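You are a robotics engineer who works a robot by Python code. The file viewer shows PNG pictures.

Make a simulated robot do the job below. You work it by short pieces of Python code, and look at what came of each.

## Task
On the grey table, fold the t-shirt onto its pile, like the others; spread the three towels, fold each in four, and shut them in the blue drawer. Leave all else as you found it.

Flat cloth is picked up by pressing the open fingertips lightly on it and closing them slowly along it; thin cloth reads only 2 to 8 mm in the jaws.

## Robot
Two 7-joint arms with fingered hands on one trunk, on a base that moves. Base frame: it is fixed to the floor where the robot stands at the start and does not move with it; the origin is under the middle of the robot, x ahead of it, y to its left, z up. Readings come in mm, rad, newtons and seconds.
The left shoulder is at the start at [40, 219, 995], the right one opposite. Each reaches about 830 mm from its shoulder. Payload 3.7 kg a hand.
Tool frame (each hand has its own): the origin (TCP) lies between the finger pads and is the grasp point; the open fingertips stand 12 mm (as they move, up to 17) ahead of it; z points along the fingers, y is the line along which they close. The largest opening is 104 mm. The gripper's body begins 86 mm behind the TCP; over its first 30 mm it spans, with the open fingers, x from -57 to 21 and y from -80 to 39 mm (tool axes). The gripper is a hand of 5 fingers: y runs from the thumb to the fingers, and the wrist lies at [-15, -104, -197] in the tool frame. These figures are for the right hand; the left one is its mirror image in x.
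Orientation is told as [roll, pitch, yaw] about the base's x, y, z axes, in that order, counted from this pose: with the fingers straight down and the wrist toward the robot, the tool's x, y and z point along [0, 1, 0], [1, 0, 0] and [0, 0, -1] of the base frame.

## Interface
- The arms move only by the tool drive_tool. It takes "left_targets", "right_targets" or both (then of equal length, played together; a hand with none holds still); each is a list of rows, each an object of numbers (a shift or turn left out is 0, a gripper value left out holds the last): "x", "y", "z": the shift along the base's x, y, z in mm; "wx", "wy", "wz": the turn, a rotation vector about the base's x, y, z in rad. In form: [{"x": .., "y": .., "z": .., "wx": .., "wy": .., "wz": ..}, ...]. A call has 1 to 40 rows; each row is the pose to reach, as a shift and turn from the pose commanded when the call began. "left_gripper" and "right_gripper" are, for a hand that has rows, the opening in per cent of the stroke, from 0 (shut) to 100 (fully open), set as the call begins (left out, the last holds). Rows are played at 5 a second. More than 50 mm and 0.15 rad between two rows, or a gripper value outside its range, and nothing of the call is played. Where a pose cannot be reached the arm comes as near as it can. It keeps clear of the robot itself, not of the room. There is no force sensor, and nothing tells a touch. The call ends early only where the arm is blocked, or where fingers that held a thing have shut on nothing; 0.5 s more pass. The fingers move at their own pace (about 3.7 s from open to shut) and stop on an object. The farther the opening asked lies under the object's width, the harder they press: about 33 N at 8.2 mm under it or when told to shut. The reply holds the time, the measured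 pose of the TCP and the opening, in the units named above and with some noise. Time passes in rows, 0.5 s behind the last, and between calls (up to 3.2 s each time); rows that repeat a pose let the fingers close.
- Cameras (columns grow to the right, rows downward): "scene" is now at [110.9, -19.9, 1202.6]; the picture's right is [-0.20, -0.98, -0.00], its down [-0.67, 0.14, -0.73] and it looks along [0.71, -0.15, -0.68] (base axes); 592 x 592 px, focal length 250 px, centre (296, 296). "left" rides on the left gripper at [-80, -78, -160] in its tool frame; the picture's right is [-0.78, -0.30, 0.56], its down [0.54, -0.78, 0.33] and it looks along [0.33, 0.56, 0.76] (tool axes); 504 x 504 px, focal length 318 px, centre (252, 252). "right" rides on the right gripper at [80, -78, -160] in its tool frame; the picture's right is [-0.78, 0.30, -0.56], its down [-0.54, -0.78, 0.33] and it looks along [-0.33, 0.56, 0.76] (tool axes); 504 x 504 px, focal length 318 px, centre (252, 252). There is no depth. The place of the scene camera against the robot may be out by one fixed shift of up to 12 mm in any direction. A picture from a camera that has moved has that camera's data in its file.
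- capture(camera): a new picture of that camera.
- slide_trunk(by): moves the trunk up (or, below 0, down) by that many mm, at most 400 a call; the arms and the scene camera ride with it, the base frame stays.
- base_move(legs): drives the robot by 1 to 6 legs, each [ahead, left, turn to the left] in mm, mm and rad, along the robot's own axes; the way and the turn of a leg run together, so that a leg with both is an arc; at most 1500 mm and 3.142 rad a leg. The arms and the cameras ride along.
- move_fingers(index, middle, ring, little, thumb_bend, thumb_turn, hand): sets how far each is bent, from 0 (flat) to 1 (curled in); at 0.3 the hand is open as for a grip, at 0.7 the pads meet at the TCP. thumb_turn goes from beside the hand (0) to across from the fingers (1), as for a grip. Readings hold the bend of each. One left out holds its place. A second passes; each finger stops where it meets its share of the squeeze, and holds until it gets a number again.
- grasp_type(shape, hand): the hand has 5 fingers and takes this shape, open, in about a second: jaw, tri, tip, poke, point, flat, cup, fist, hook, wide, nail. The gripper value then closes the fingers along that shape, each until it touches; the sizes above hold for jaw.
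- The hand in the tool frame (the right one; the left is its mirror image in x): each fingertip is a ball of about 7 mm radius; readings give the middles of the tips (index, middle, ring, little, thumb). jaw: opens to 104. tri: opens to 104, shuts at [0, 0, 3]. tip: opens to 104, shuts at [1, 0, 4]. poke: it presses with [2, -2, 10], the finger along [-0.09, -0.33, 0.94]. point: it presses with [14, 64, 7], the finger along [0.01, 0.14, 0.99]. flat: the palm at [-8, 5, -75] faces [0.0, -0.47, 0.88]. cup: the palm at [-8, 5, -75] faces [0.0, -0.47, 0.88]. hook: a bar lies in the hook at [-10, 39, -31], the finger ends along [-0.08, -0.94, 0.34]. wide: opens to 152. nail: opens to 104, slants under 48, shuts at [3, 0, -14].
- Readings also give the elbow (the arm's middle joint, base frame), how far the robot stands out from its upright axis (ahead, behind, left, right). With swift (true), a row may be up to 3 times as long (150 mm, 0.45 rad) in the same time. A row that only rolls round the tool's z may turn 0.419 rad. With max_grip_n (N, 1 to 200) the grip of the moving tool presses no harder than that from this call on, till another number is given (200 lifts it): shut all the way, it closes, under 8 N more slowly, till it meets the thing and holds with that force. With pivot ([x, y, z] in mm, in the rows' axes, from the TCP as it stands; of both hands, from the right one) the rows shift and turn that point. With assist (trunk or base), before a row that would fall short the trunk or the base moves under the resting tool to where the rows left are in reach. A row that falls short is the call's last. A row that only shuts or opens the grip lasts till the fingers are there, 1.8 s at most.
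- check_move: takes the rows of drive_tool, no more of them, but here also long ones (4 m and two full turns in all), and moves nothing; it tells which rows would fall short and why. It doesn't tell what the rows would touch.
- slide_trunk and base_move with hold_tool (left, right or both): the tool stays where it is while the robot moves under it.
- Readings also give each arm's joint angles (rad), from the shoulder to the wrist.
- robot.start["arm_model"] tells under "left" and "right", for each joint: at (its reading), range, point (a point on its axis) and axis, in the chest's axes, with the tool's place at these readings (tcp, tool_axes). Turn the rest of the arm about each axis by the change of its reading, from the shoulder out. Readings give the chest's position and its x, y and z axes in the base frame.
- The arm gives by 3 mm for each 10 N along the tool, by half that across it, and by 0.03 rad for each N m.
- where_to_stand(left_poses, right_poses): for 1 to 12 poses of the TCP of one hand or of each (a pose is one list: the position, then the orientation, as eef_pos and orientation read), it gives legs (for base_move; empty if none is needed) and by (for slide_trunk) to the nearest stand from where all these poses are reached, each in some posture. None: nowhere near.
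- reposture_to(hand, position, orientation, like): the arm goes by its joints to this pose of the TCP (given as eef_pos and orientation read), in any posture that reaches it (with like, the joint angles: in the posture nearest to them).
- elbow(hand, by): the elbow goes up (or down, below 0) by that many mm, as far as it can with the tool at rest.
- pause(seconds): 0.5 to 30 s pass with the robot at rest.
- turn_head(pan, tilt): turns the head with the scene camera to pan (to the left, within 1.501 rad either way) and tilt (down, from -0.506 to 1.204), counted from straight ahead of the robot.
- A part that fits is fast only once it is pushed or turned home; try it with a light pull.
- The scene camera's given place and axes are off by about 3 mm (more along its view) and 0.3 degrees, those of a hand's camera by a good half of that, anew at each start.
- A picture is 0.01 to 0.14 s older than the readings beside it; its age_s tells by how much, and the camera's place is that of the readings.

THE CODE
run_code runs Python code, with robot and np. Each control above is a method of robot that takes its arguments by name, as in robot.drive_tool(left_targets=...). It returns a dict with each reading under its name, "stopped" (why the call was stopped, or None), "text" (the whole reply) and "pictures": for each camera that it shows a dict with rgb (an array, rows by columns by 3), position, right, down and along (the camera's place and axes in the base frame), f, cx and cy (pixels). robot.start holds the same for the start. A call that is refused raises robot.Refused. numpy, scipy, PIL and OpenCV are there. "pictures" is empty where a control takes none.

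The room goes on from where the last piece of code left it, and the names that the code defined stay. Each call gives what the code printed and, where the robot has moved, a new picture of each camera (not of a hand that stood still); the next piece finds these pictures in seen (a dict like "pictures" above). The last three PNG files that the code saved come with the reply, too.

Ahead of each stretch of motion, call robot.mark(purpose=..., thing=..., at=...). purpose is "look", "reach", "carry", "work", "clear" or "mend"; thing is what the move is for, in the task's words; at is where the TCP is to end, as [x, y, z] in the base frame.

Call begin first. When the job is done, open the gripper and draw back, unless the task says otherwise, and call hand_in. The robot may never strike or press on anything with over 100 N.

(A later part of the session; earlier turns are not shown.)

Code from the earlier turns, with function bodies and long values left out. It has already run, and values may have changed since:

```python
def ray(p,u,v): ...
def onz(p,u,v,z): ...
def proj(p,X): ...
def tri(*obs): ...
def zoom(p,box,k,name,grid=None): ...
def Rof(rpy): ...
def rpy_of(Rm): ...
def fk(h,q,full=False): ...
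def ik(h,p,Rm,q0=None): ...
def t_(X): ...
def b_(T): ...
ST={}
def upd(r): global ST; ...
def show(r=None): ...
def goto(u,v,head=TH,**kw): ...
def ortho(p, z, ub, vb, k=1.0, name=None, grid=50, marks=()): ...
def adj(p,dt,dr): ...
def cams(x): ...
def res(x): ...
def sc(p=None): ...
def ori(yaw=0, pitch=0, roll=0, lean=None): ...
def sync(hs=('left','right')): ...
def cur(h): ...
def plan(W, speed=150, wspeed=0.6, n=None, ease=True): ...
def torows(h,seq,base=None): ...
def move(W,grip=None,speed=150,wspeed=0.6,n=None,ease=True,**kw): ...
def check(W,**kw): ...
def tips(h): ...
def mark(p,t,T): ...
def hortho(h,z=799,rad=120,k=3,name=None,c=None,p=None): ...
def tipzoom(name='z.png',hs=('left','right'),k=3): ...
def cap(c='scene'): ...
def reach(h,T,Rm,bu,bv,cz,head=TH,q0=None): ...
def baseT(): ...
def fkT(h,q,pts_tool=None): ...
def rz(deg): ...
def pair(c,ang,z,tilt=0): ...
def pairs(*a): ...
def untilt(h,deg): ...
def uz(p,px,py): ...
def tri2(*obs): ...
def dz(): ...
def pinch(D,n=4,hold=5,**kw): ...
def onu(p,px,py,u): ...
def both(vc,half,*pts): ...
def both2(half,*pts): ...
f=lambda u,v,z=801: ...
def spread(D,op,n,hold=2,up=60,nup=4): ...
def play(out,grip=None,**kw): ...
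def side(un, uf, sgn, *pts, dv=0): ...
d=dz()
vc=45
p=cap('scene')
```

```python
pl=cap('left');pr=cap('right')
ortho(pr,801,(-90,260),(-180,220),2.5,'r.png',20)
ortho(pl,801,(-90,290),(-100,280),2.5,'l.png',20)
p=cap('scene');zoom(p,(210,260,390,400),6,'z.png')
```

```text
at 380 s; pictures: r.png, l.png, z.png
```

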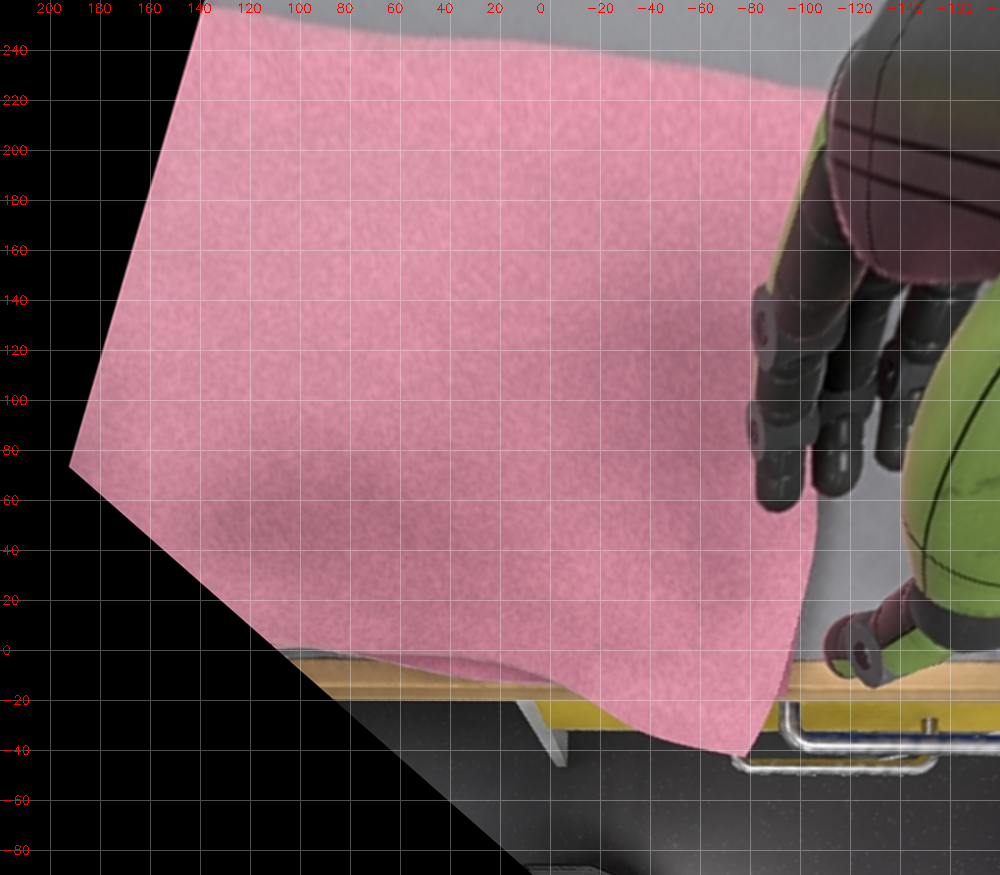

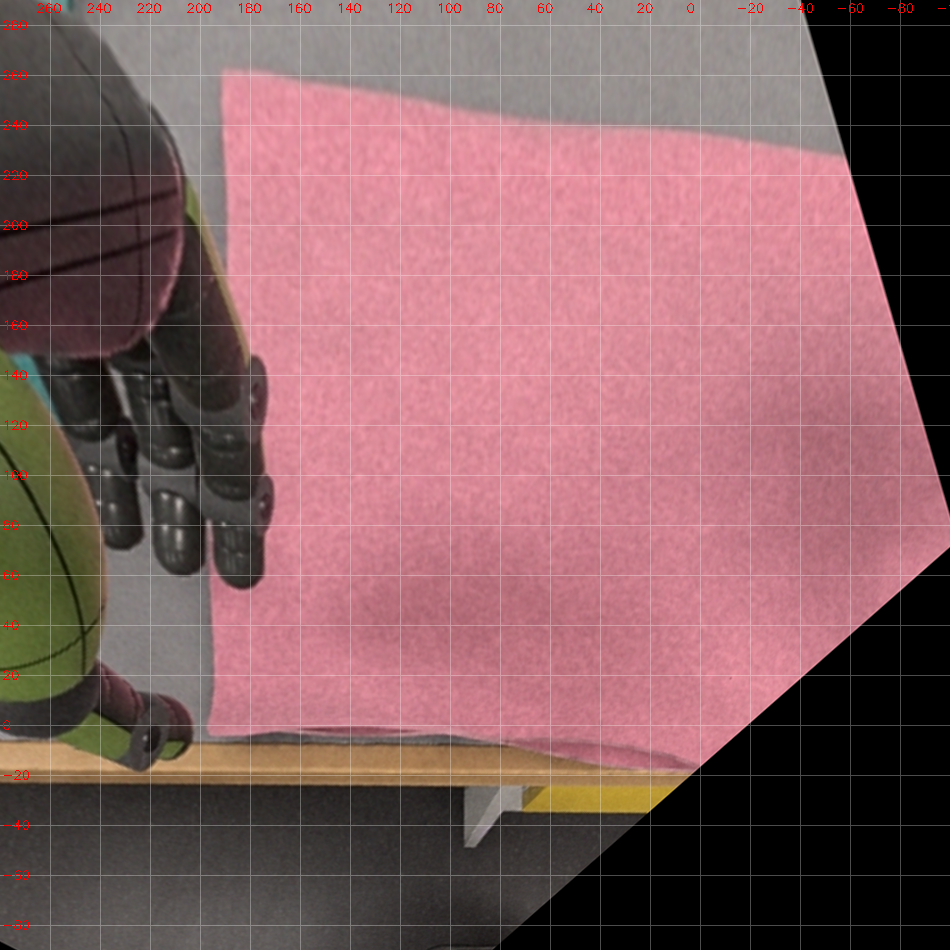

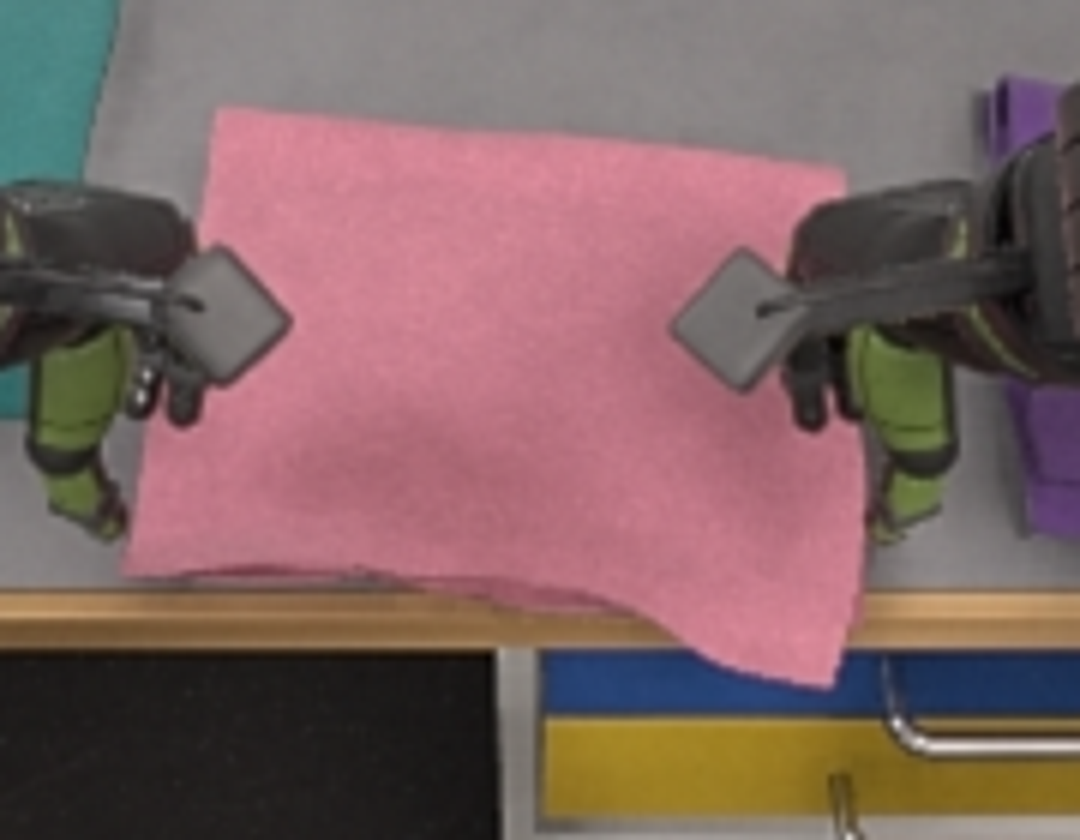

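```python
bu,bv,cz,hd=baseT()
for b in (bu,-330):
  for h,T,R in [('left',[15,50,810],ori(-86)),('right',[212,36,810],ori(78)),('left',[40,100,955],ori(-82)),('right',[237,100,955],ori(82)),('left',[40,-70,820],ori(-82,lean=[25,0,0])),('right',[237,-70,820],ori(82,lean=[25,0,0]))]:
    print(b,h,T,reach(h,T,R,b,bv,cz))
```

```text
-388.25396725649443 left [15, 50, 810] (array([ 1.29,  0.6 , -1.67,  1.82,  1.5 , -0.77, -0.36]), np.float64(0.0))
-388.25396725649443 right [212, 36, 810] (array([ 1.26,  0.17, -1.39,  0.78,  1.79, -1.01, -0.95]), np.float64(0.0))
-388.25396725649443 left [40, 100, 955] (array([ 1.45,  0.75, -1.39,  1.89,  1.72, -1.08, -0.34]), np.float64(0.0))
-388.25396725649443 right [237, 100, 955] (array([ 1.53, -0.18, -1.11,  0.26,  1.67, -1.31, -1.07]), np.float64(0.1))
-388.25396725649443 left [40, -70, 820] (array([ 1.41, -0.05, -1.7 ,  1.3 ,  1.4 , -1.2 , -0.07]), np.float64(0.0))
-388.25396725649443 right [237, -70, 820] (array([ 1.28,  0.17, -2.03,  0.13,  0.02,  1.36,  1.35]), np.float64(5.6))
-330 left [15, 50, 810] (array([ 1.45,  0.63, -1.91,  2.04,  1.32, -0.61, -0.05]), np.float64(0.0))
-330 right [212, 36, 810] (array([ 1.25,  0.36, -1.48,  1.21,  1.68, -0.9 , -0.67]), np.float64(0.0))
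-330 left [40, 100, 955] (array([ 1.51,  0.84, -1.47,  2.12,  1.67, -1.  , -0.18]), np.float64(0.0))
-330 right [237, 100, 955] (array([ 1.47,  0.15, -1.34,  1.  ,  1.75, -1.17, -0.65]), np.float64(0.0))
-330 left [40, -70, 820] (array([ 1.44, -0.03, -1.76,  1.54,  1.36, -1.18,  0.16]), np.float64(0.0))
-330 right [237, -70, 820] (array([ 1.51,  0.48, -2.27,  0.93,  0.22,  0.97,  1.21]), np.float64(0.0))
at 380 s; pictures: none, as the robot has not moved
```

```python
mark('reach','pink towel',[113,43,812])
goto(-325,35);sync()
print(baseT())
W={'left':[([35,110,875],ori(-55,3)),([15,50,832],ori(-86))],'right':[([160,-25,875],ori(50,3)),([210,36,832],ori(78))]}
r=check(W,speed=150,wspeed=0.7)
if 'every row' in r['text']:
    r=move(W,grip={'left':38,'right':38},speed=150,wspeed=0.7)
show()
hortho('left',803,110,4,'l.png',p=cap('left'));hortho('right',803,110,4,'r.png',p=cap('right'))
```

```text
(np.float64(-320.2859236043159), np.float64(39.47932548727671), 1142.6, -0.083)
11 every row is in reach
left fingertips at the last pose, as now bent (base frame): [[762.0, 24.0, 828.0], [779.0, 24.0, 828.0], [795.0, 24.0, 832.0], [811.0, 21.0, 844.0], [769.0, 75.0, 829.0]]
right fingertips at the last pose, as now bent (base frame): [[963.0, 44.0, 828.0], [979.0, 41.0, 827.0], [996.0, 36.0, 832.0], [1011.0, 33.0, 844.0], [954.0, -5.0, 829.0]]
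left at [ 15.2  50.1 832.6] err [0.2 0.1 0.6] werr [-0.002  0.004 -0.001] open 38.9 rows 11
right at [210.4  34.8 832.1] err [ 0.4 -1.2  0.1] werr [0.003 0.001 0.002] open 37.0 rows 11
["left joints allow a turn about the tool's z of: [0.0, -2.618]", "right joints allow a turn about the tool's z of: [0.349, -0.873]"]
t 385.0 stopped None base [433.6, 64.1, -0.083] chest z 1142.8
left T [ 15.2  50.1 832.6] rpy [-0.004, -0.002, -1.579] open 38.9 jaw q [1.6, 0.623, -2.014, 2.105, 1.347, -0.548, 0.03] elb [ -13.  425. 1143.]
right T [210.4  34.8 832.1] rpy [0.002, -0.003, 1.286] open 37.0 jaw q [1.389, 0.398, -1.648, 1.304, 1.808, -0.819, -0.616] elb [  11. -288. 1087.]
at 385 s; pictures: scene, right, left, l.png, r.png
```

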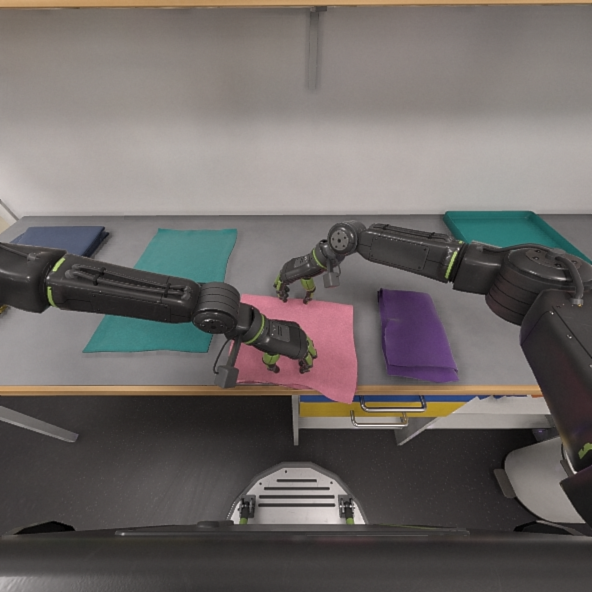

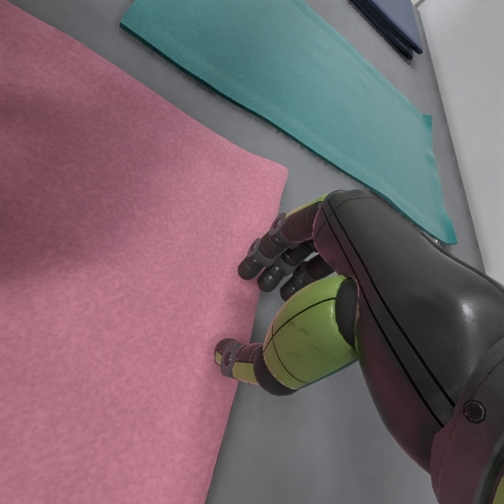

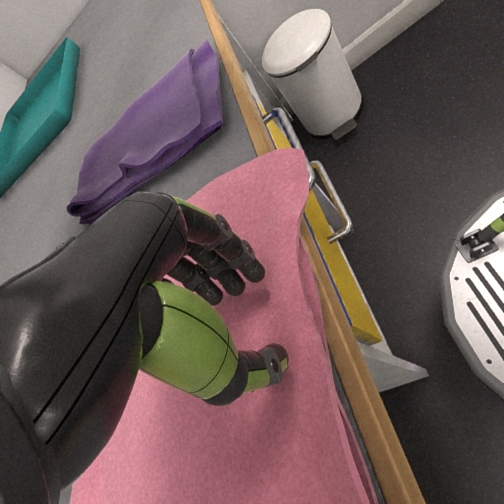

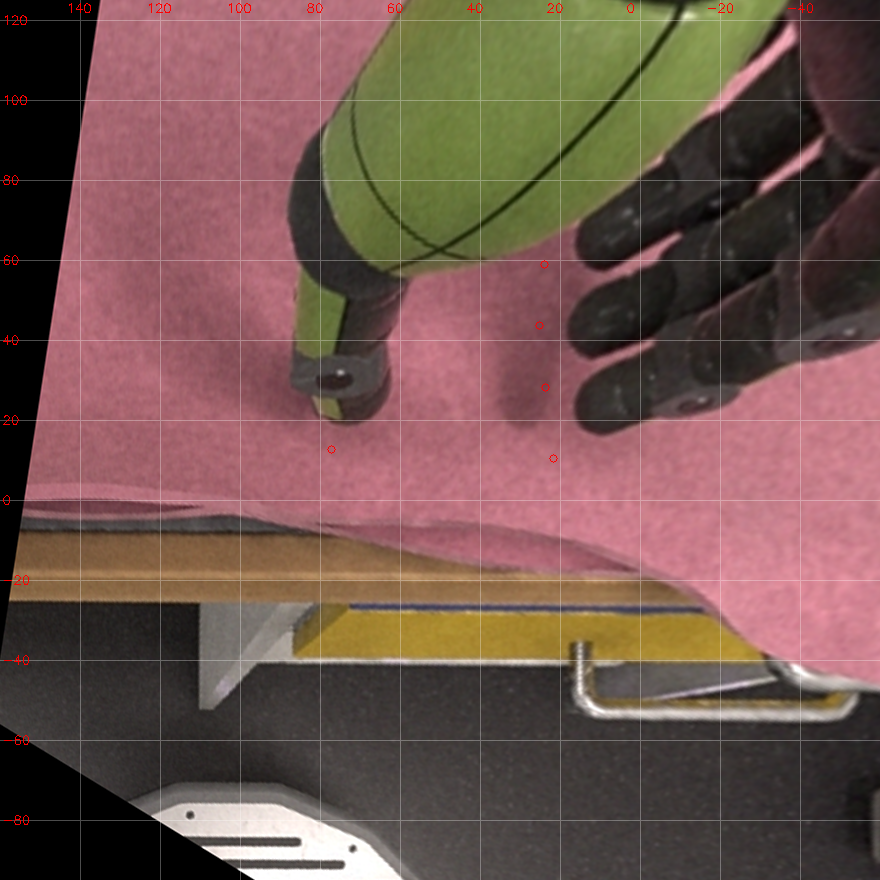

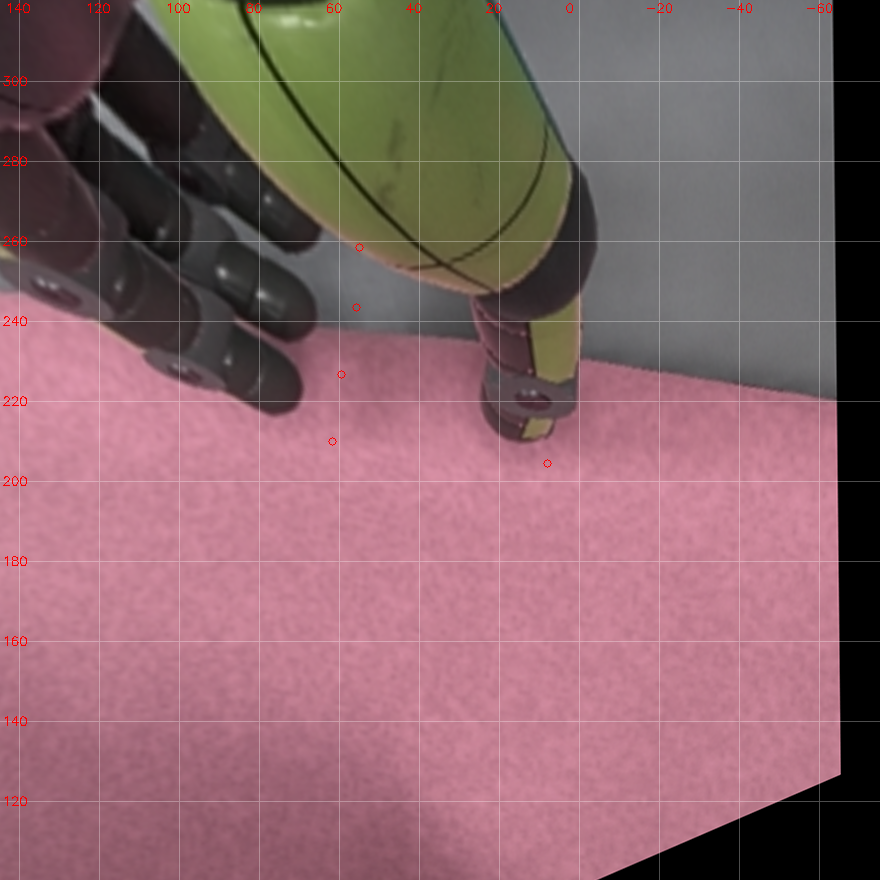

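```python
r=move({'left':[([16,50,809],ori(-86))],'right':[([209,37,810],ori(80))]},speed=40)
d=dz();print(d)
if min(d)>=2.3:
    r=pinch({'left':[0,0,min(0.5,d[0]-3.5)],'right':[0,0,min(0.5,d[1]-3.5)]},n=4,hold=5)
    print(dz())
    mark('work','pink towel',[135,70,890])
    r=move({'left':[([19,52,835],ori(-86)),([32,68,890],ori(-84))],'right':[([213,43,835],ori(80)),([227,66,890],ori(82))]},speed=[50,90])
show()
```

```text
left at [ 15.6  49.7 813. ] err [-0.4 -0.3  4. ] werr [-0.005 -0.    -0.001] open 39.8 rows 3
right at [209.6  36.7 814. ] err [ 0.6 -0.3  4. ] werr [0.005 0.001 0.002] open 37.5 rows 3
["left joints allow a turn about the tool's z of: [0.0, -2.618]", "right joints allow a turn about the tool's z of: [0.349, -0.873]"]
[np.float64(4.0), np.float64(4.0)]
left at [ 15.1  49.3 813.7] err [-0.9 -0.7  4.2] werr [-0.005 -0.    -0.003] open 0.0 rows 9
right at [209.4  37.  814.3] err [0.4 0.  3.8] werr [0.005 0.001 0.004] open 0.0 rows 9
["left joints allow a turn about the tool's z of: [0.0, -2.618]", "right joints allow a turn about the tool's z of: [0.349, -0.873]"]
[np.float64(4.2), np.float64(3.8)]
left at [ 31.9  69.3 890.4] err [-0.1  1.3  0.4] werr [0.004 0.001 0.   ] open 0.0 rows 6
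right at [226.3  66.7 889.9] err [-0.7  0.7 -0.1] werr [ 0.003 -0.    -0.001] open 0.0 rows 6
["left joints allow a turn about the tool's z of: [3.142, -2.618]", "right joints allow a turn about the tool's z of: [2.967, -0.698]"]
t 392.1 stopped None base [433.6, 64.1, -0.083] chest z 1143.3
left T [ 31.9  69.3 890.4] rpy [-0.001, 0.004, -1.543] open 0.0 jaw q [1.735, 0.705, -1.958, 2.135, 1.58, -0.627, -0.084] elb [ -29.  446. 1178.]
right T [226.3  66.7 889.9] rpy [0.0, -0.003, 1.353] open 0.0 jaw q [1.473, 0.288, -1.59, 1.182, 1.89, -0.949, -0.677] elb [  25. -255. 1113.]
at 392 s; pictures: scene, right, left
```

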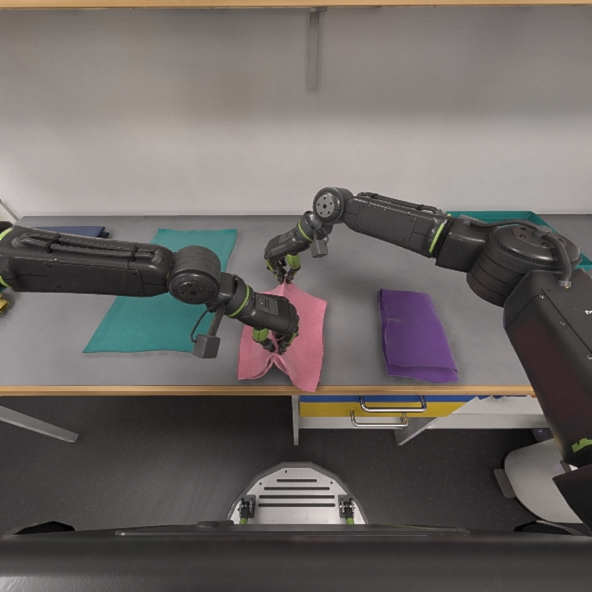

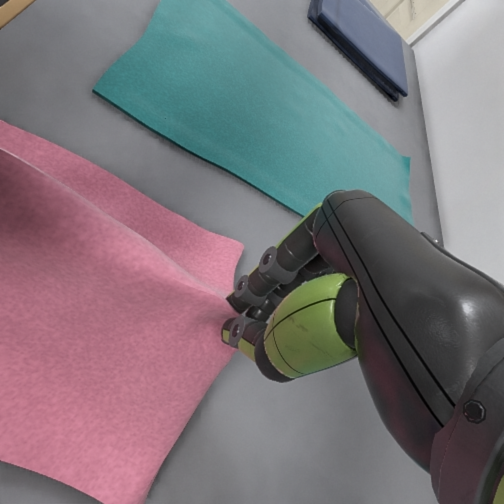

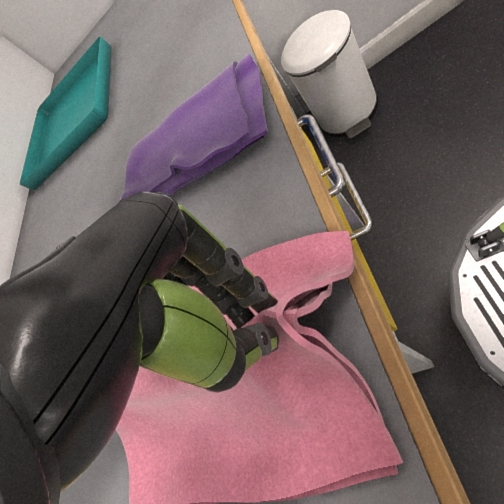

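```python
zoom(cap('left'),(200,210,420,490),4,'l.png');zoom(cap('scene'),(215,260,355,400),7,'z.png')
```

```text
at 392 s; pictures: l.png, z.png
```

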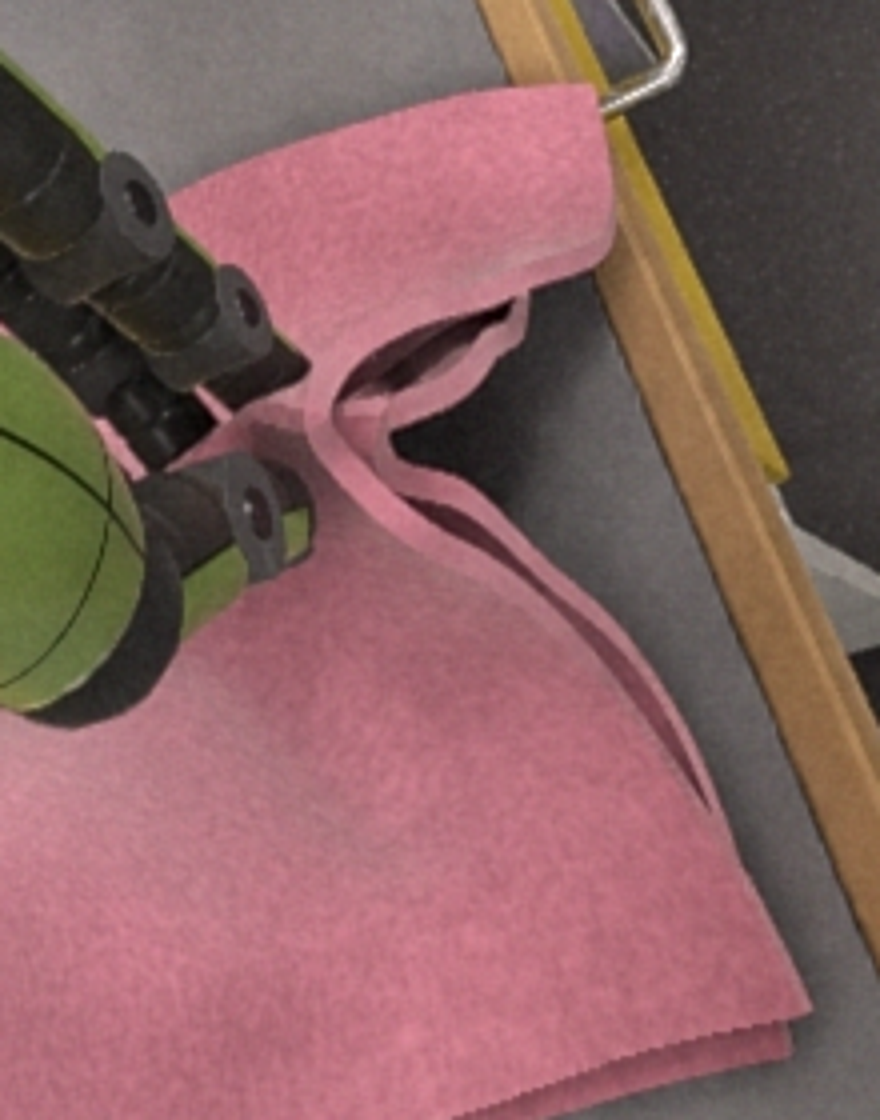

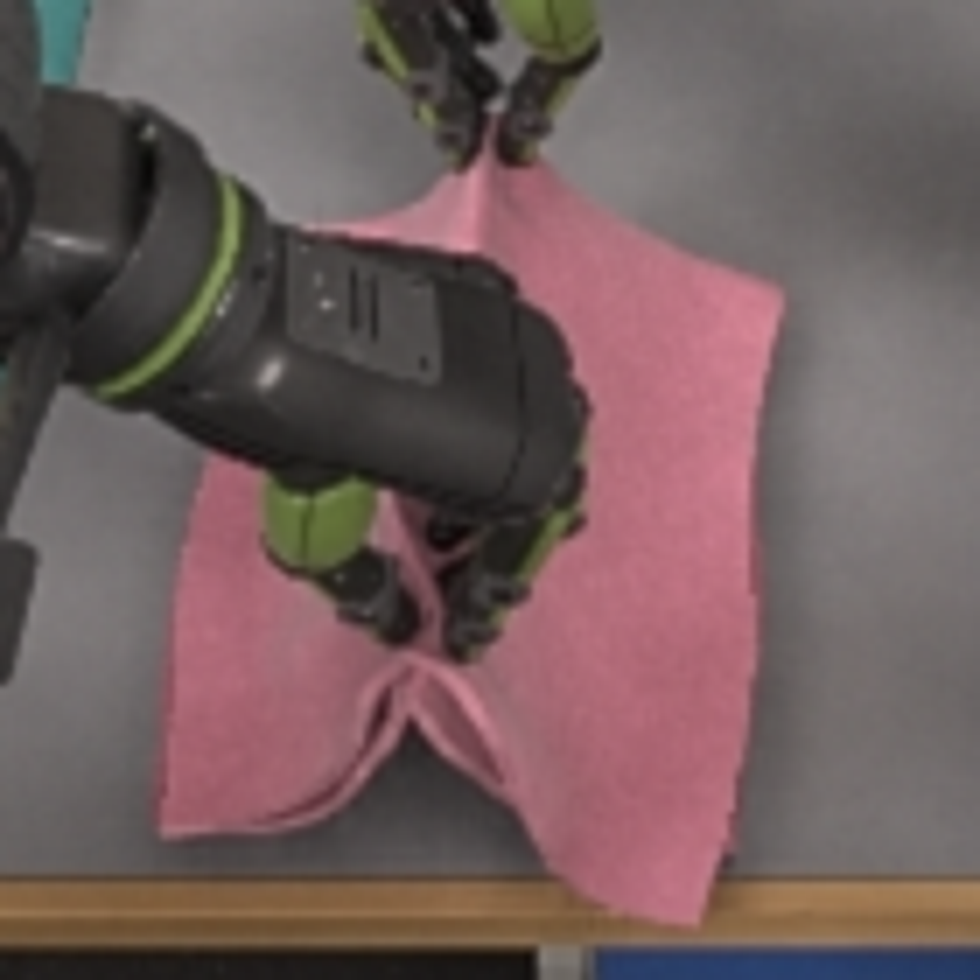

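```python
r=move({'left':[([45,100,968],ori(-82))],'right':[([241,100,968],ori(82))]},speed=90)
show()
zoom(cap('left'),(170,200,450,500),3,'l.png');zoom(cap('scene'),(195,230,355,400),6,'z.png')
```

```text
left at [ 44.9 101.1 968.2] err [-0.1  1.1  0.2] werr [-0.004  0.002 -0.004] open 0.0 rows 5
right at [240.6 100.1 968.2] err [-0.4  0.1  0.2] werr [ 0.003 -0.    -0.003] open 0.0 rows 5
["left joints allow a turn about the tool's z of: [3.142, -3.491]", "right joints allow a turn about the tool's z of: [2.443, -0.524]"]
t 393.7 stopped None base [433.6, 64.1, -0.083] chest z 1142.4
left T [ 44.9 101.1 968.2] rpy [-0.003, -0.004, -1.512] open 0.0 jaw q [1.873, 0.836, -1.84, 2.138, 1.862, -0.792, -0.234] elb [ -63.  477. 1206.]
right T [240.6 100.1 968.2] rpy [0.0, -0.003, 1.351] open 0.0 jaw q [1.606, 0.168, -1.548, 1.037, 1.958, -1.07, -0.649] elb [  33. -217. 1154.]
at 396 s; pictures: scene, right, left, l.png, z.png
```

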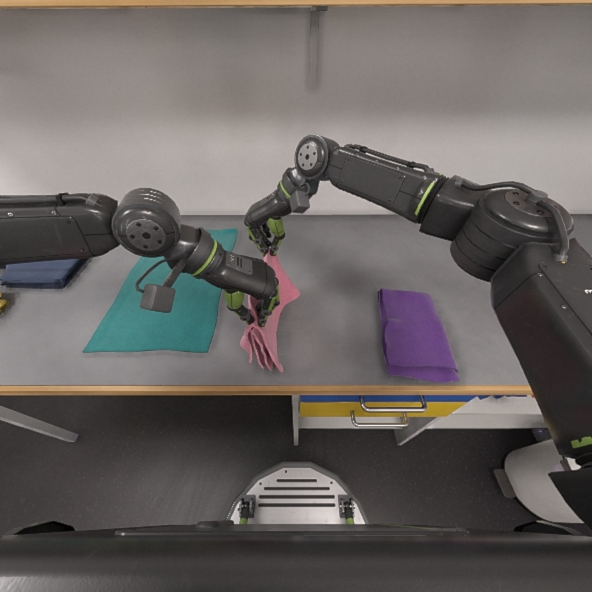

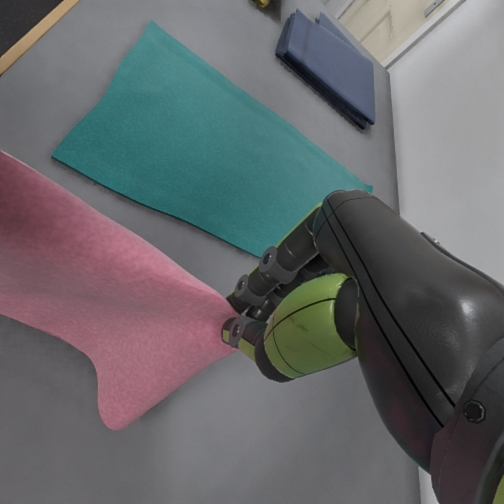

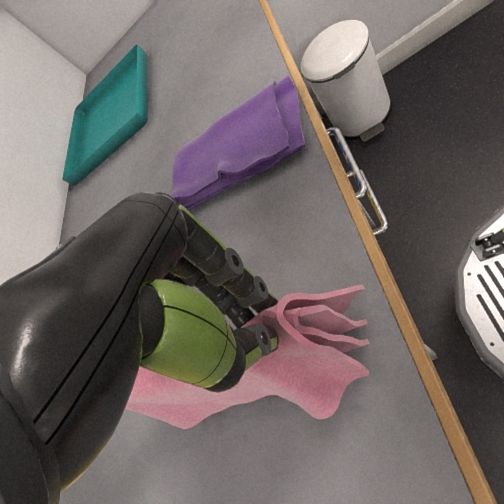

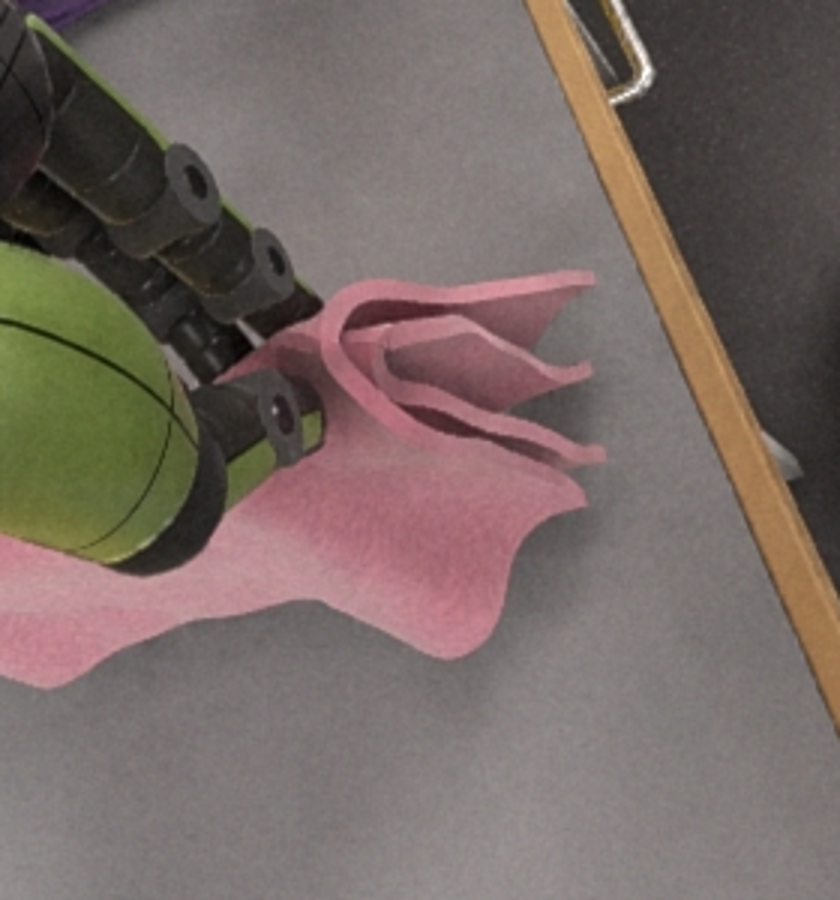

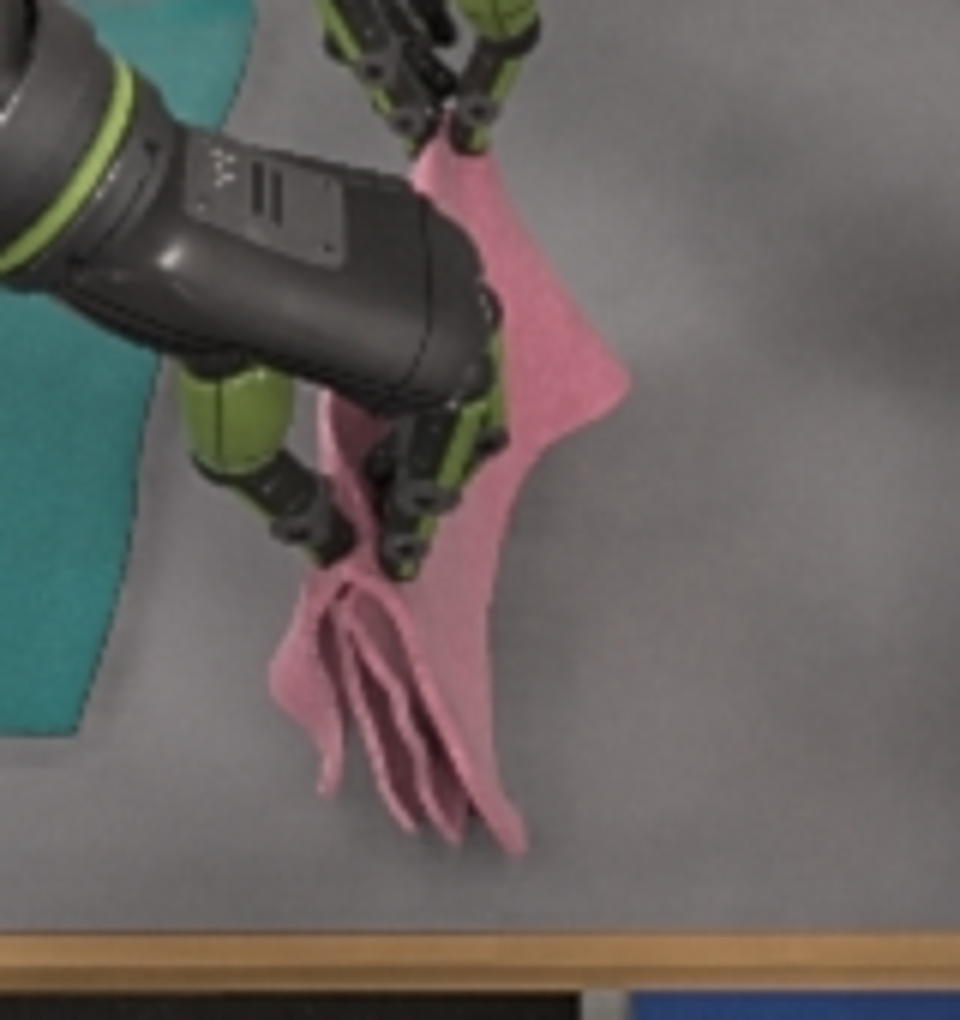

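```python
ps=cap('scene');pl=cap('left');pr=cap('right')
print('far right', tri((ps,195+630/6,230+383/6),(pr,113,430)))
print('near1', tri((ps,195+518/6,230+855/6),(pl,170+594/3,200+278/3)))
print('near2', tri((ps,195+455/6,230+843/6),(pl,170+592/3,200+372/3)))
print('near3', tri((ps,195+413/6,230+830/6),(pl,170+604/3,200+458/3)))
print('near4', tri((ps,195+325/6,230+797/6),(pl,170+585/3,200+503/3)))
print('bulge', tri((ps,195+270/6,230+680/6),(pl,170+450/3,200+658/3)))
```

```text
far right (array([972.,   8., 840.]), [1.2, 1.2])
near1 (array([760. ,  69.2, 834.4]), [2.4, 2.4])
near2 (array([774.9,  91.4, 818. ]), [1.2, 1.2])
near3 (array([789. , 110.4, 797.1]), [3.9, 3.9])
near4 (array([784.2, 132.1, 847.9]), [1.8, 1.8])
bulge (array([840.3, 156.4, 836.7]), [2.7, 2.7])
at 397 s; pictures: none, as the robot has not moved
```

```python
print(t_(onz(pl,185,428,838)))
def lay(un,uf,*pts):
    return {'left':[([un,v,z],ori(-82,lean=[ln,0,0])) for v,z,ln in pts],'right':[([uf,v,z],ori(82,lean=[ln,0,0])) for v,z,ln in pts]}
r=check(lay(43,239,(115,968,35),(90,945,35),(20,925,35),(-40,880,35),(-95,824,30)))
```

```text
[238.75221397 140.13226476 838.        ]
14 every row is in reach
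left fingertips at the last pose, as now bent (base frame): [[779.0, -97.0, 820.0], [797.0, -96.0, 820.0], [813.0, -97.0, 826.0], [828.0, -104.0, 837.0], [785.0, -83.0, 831.0]]
right fingertips at the last pose, as now bent (base frame): [[975.0, -111.0, 822.0], [992.0, -113.0, 821.0], [1008.0, -118.0, 822.0], [1023.0, -126.0, 833.0], [977.0, -124.0, 814.0]]
at 397 s; pictures: scene
```

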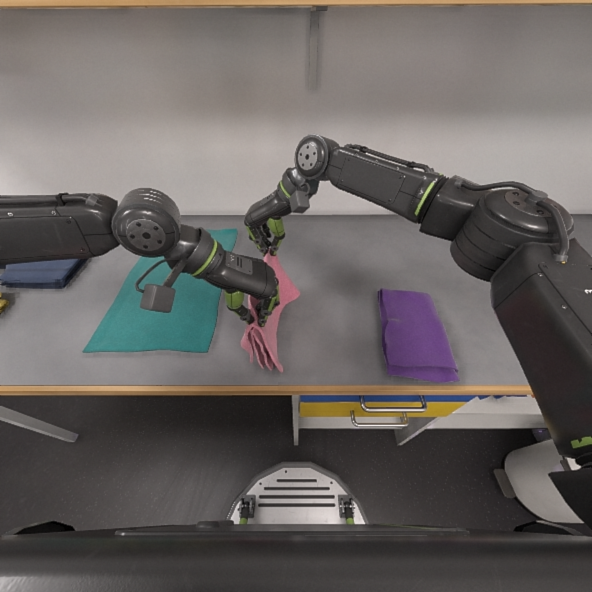

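```python
mark('work','pink towel',[141,-95,824])
r=move(lay(43,239,(115,955,35)),speed=60,wspeed=0.6)
show()
ps=cap('scene');pl=cap('left');pr=cap('right')
zoom(ps,(195,230,355,400),6,'z.png')
```

```text
left at [ 43.  115.2 955.6] err [-0.   0.2  0.6] werr [-0.001  0.003  0.   ] open 0.0 rows 6
right at [239.1 114.8 955.7] err [ 0.1 -0.2  0.7] werr [-0.002  0.002  0.   ] open 0.0 rows 6
["left joints allow a turn about the tool's z of: [2.618, -2.269]", "right joints allow a turn about the tool's z of: [0.524, -0.698]"]
t 398.3 stopped None base [433.6, 64.1, -0.083] chest z 1142.8
left T [ 43.  115.2 955.6] rpy [0.093, 0.604, -1.48] open 0.0 jaw q [2.035, 0.405, -1.962, 1.995, 1.812, -1.194, 0.024] elb [ -11.  362. 1270.]
right T [239.1 114.8 955.7] rpy [0.099, -0.602, 1.323] open 0.0 jaw q [1.218, 0.325, -1.203, 1.14, 2.218, -0.836, -1.07] elb [   7. -267. 1044.]
at 401 s; pictures: scene, right, left, z.png
```

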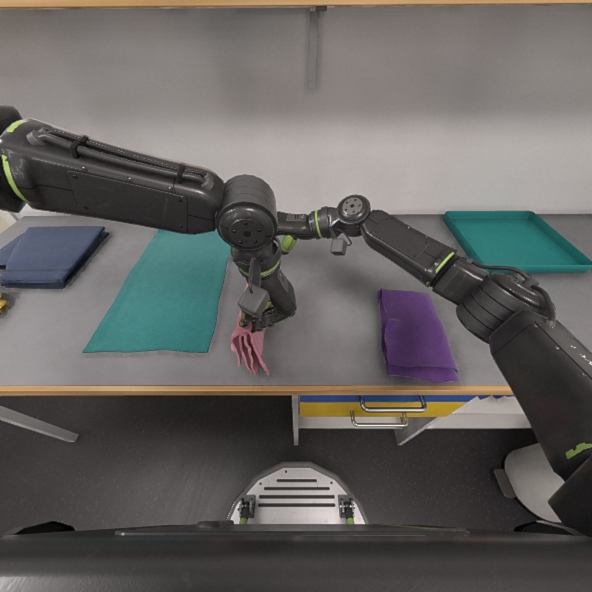

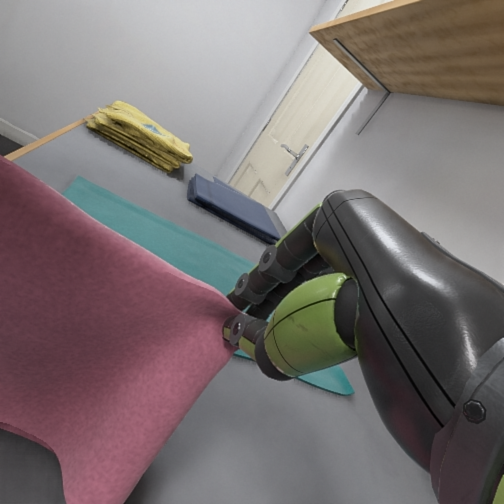

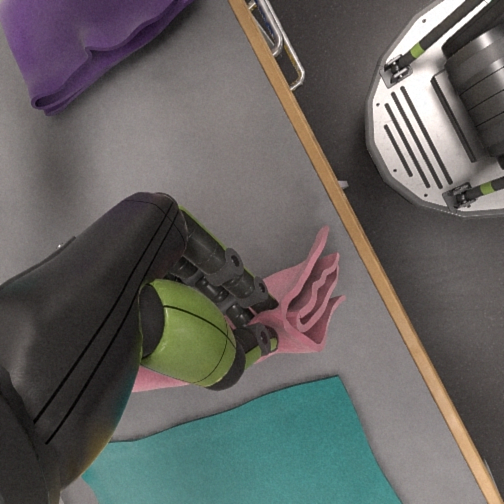

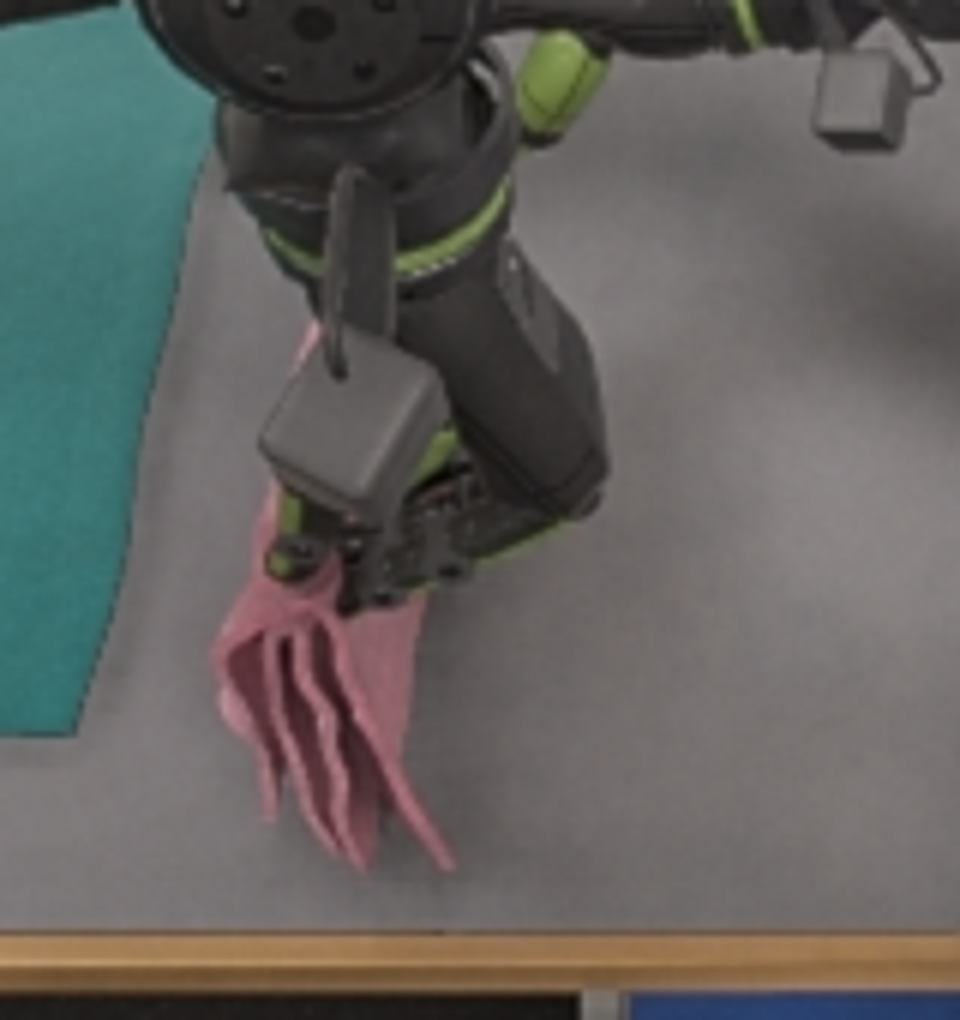

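```python
r=move(lay(43,239,(95,935,35),(50,922,35),(10,905,35)),speed=110)
show()
ps=cap('scene');zoom(ps,(195,230,375,400),6,'z.png')
```

```text
left at [ 43.  10. 905.] err [-0.  0.  0.] werr [-0.     0.003 -0.002] open 0.0 rows 6
right at [238.5   9.8 905.1] err [-0.5 -0.2  0.1] werr [-0.002  0.002  0.   ] open 0.0 rows 6
["left joints allow a turn about the tool's z of: [1.745, -1.222]", "right joints allow a turn about the tool's z of: [0.698, -0.698]"]
t 403.0 stopped None base [433.6, 64.1, -0.083] chest z 1141.7
left T [ 43.  10. 905.] rpy [0.094, 0.604, -1.482] open 0.0 jaw q [1.906, 0.063, -1.962, 1.754, 1.765, -1.134, 0.148] elb [  22.  255. 1239.]
right T [238.5   9.8 905.1] rpy [0.099, -0.602, 1.323] open 0.0 jaw q [1.096, 0.506, -1.127, 1.131, 2.304, -0.986, -1.274] elb [ -25. -322. 1019.]
at 403 s; pictures: scene, right, left, z.png
```

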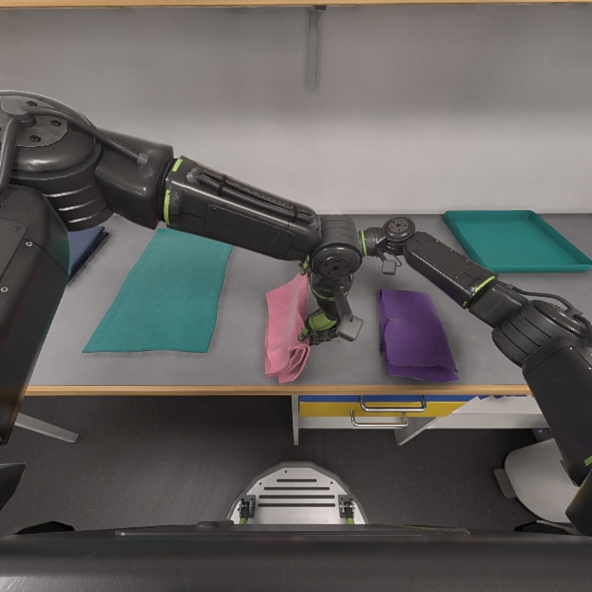

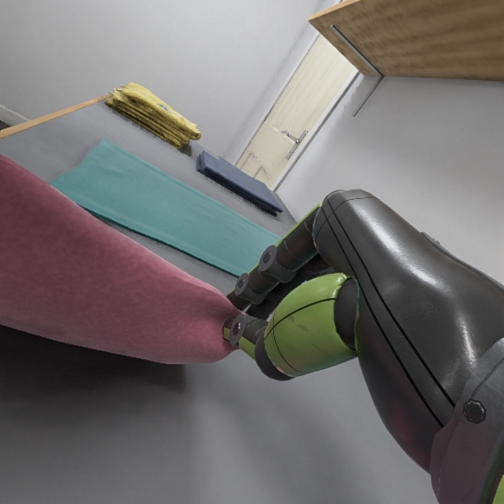

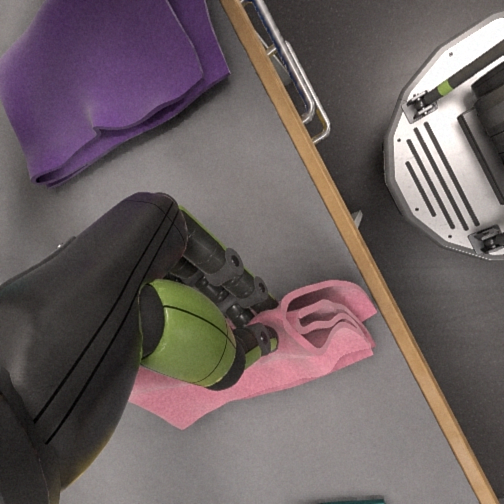

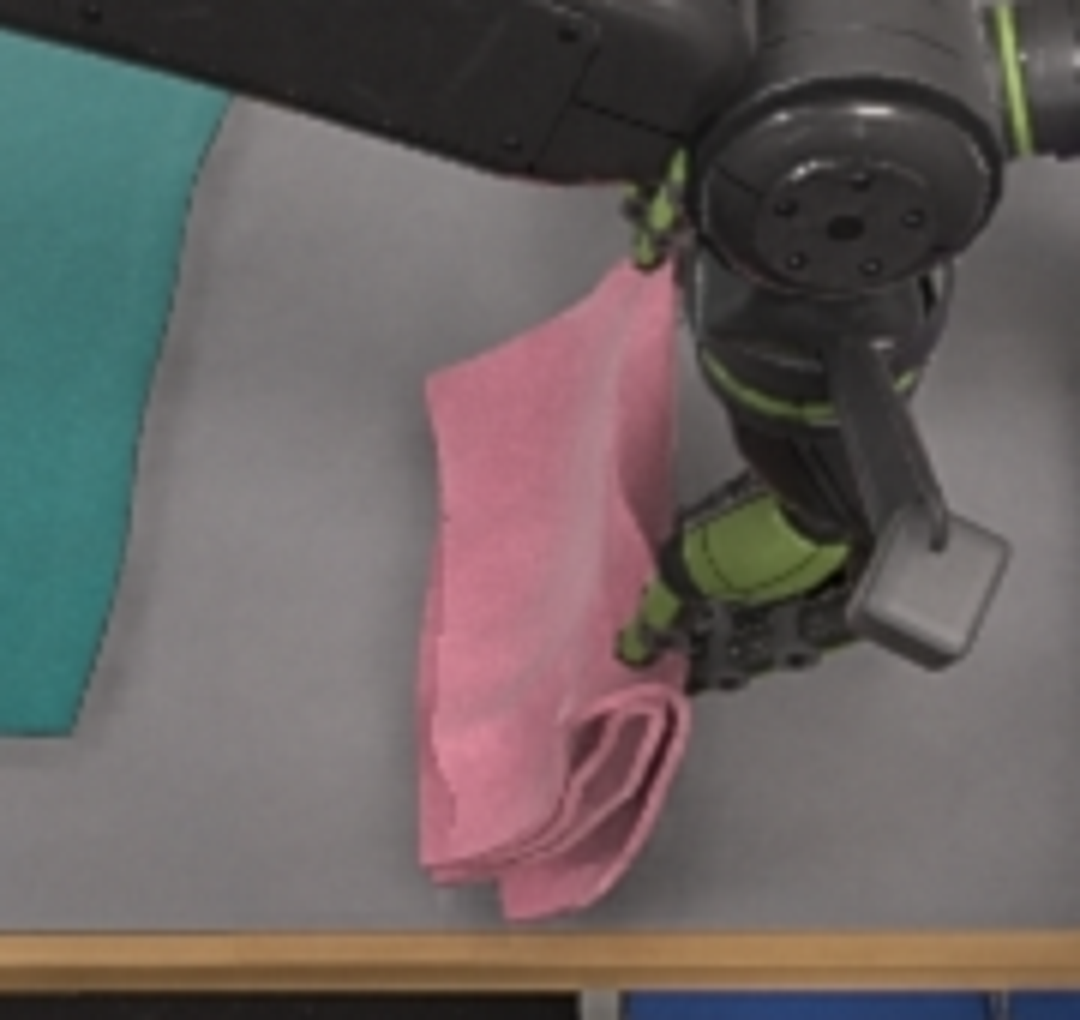

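```python
r=move(lay(43,239,(-35,868,32),(-70,826,25)),speed=[100,70])
mark('clear','pink towel',[141,-105,890])
r=move(lay(43,239,(-71,826,24),(-88,832,20),(-100,890,10)),grip={'left':36,'right':36},speed=[1.5,30,90],wspeed=0.4)
show()
ps=cap('scene');ortho(ps,803,(-60,330),(-380,200),2.0,'o.png',50)
```

```text
left at [ 42.9 -69.8 826.8] err [-0.1  0.2  0.8] werr [ 0.004 -0.004 -0.   ] open 0.0 rows 7
right at [239.  -70.1 826.3] err [ 0.  -0.1  0.3] werr [0.004 0.002 0.   ] open 0.0 rows 7
["left joints allow a turn about the tool's z of: [1.222, -1.571]", "right joints allow a turn about the tool's z of: [0.698, -0.524]"]
left at [  42.9 -100.5  889.9] err [-0.1 -0.5 -0.1] werr [ 0.001 -0.001  0.001] open 38.1 rows 10
right at [ 239.  -100.7  890.6] err [-0.  -0.7  0.6] werr [ 0.001  0.001 -0.003] open 37.2 rows 10
["left joints allow a turn about the tool's z of: [1.571, -1.92]", "right joints allow a turn about the tool's z of: [3.84, -0.873]"]
t 407.7 stopped None base [433.6, 64.1, -0.083] chest z 1142.0
left T [  42.9 -100.5  889.9] rpy [0.026, 0.174, -1.505] open 38.1 jaw q [1.569, 0.086, -1.691, 1.707, 1.417, -0.995, 0.236] elb [  36.  261. 1140.]
right T [ 239.  -100.7  890.6] rpy [0.026, -0.174, 1.349] open 37.2 jaw q [1.292, 0.658, -1.314, 1.194, 2.053, -1.126, -1.087] elb [ -29. -362. 1075.]
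at 408 s; pictures: scene, right, left, o.png
```

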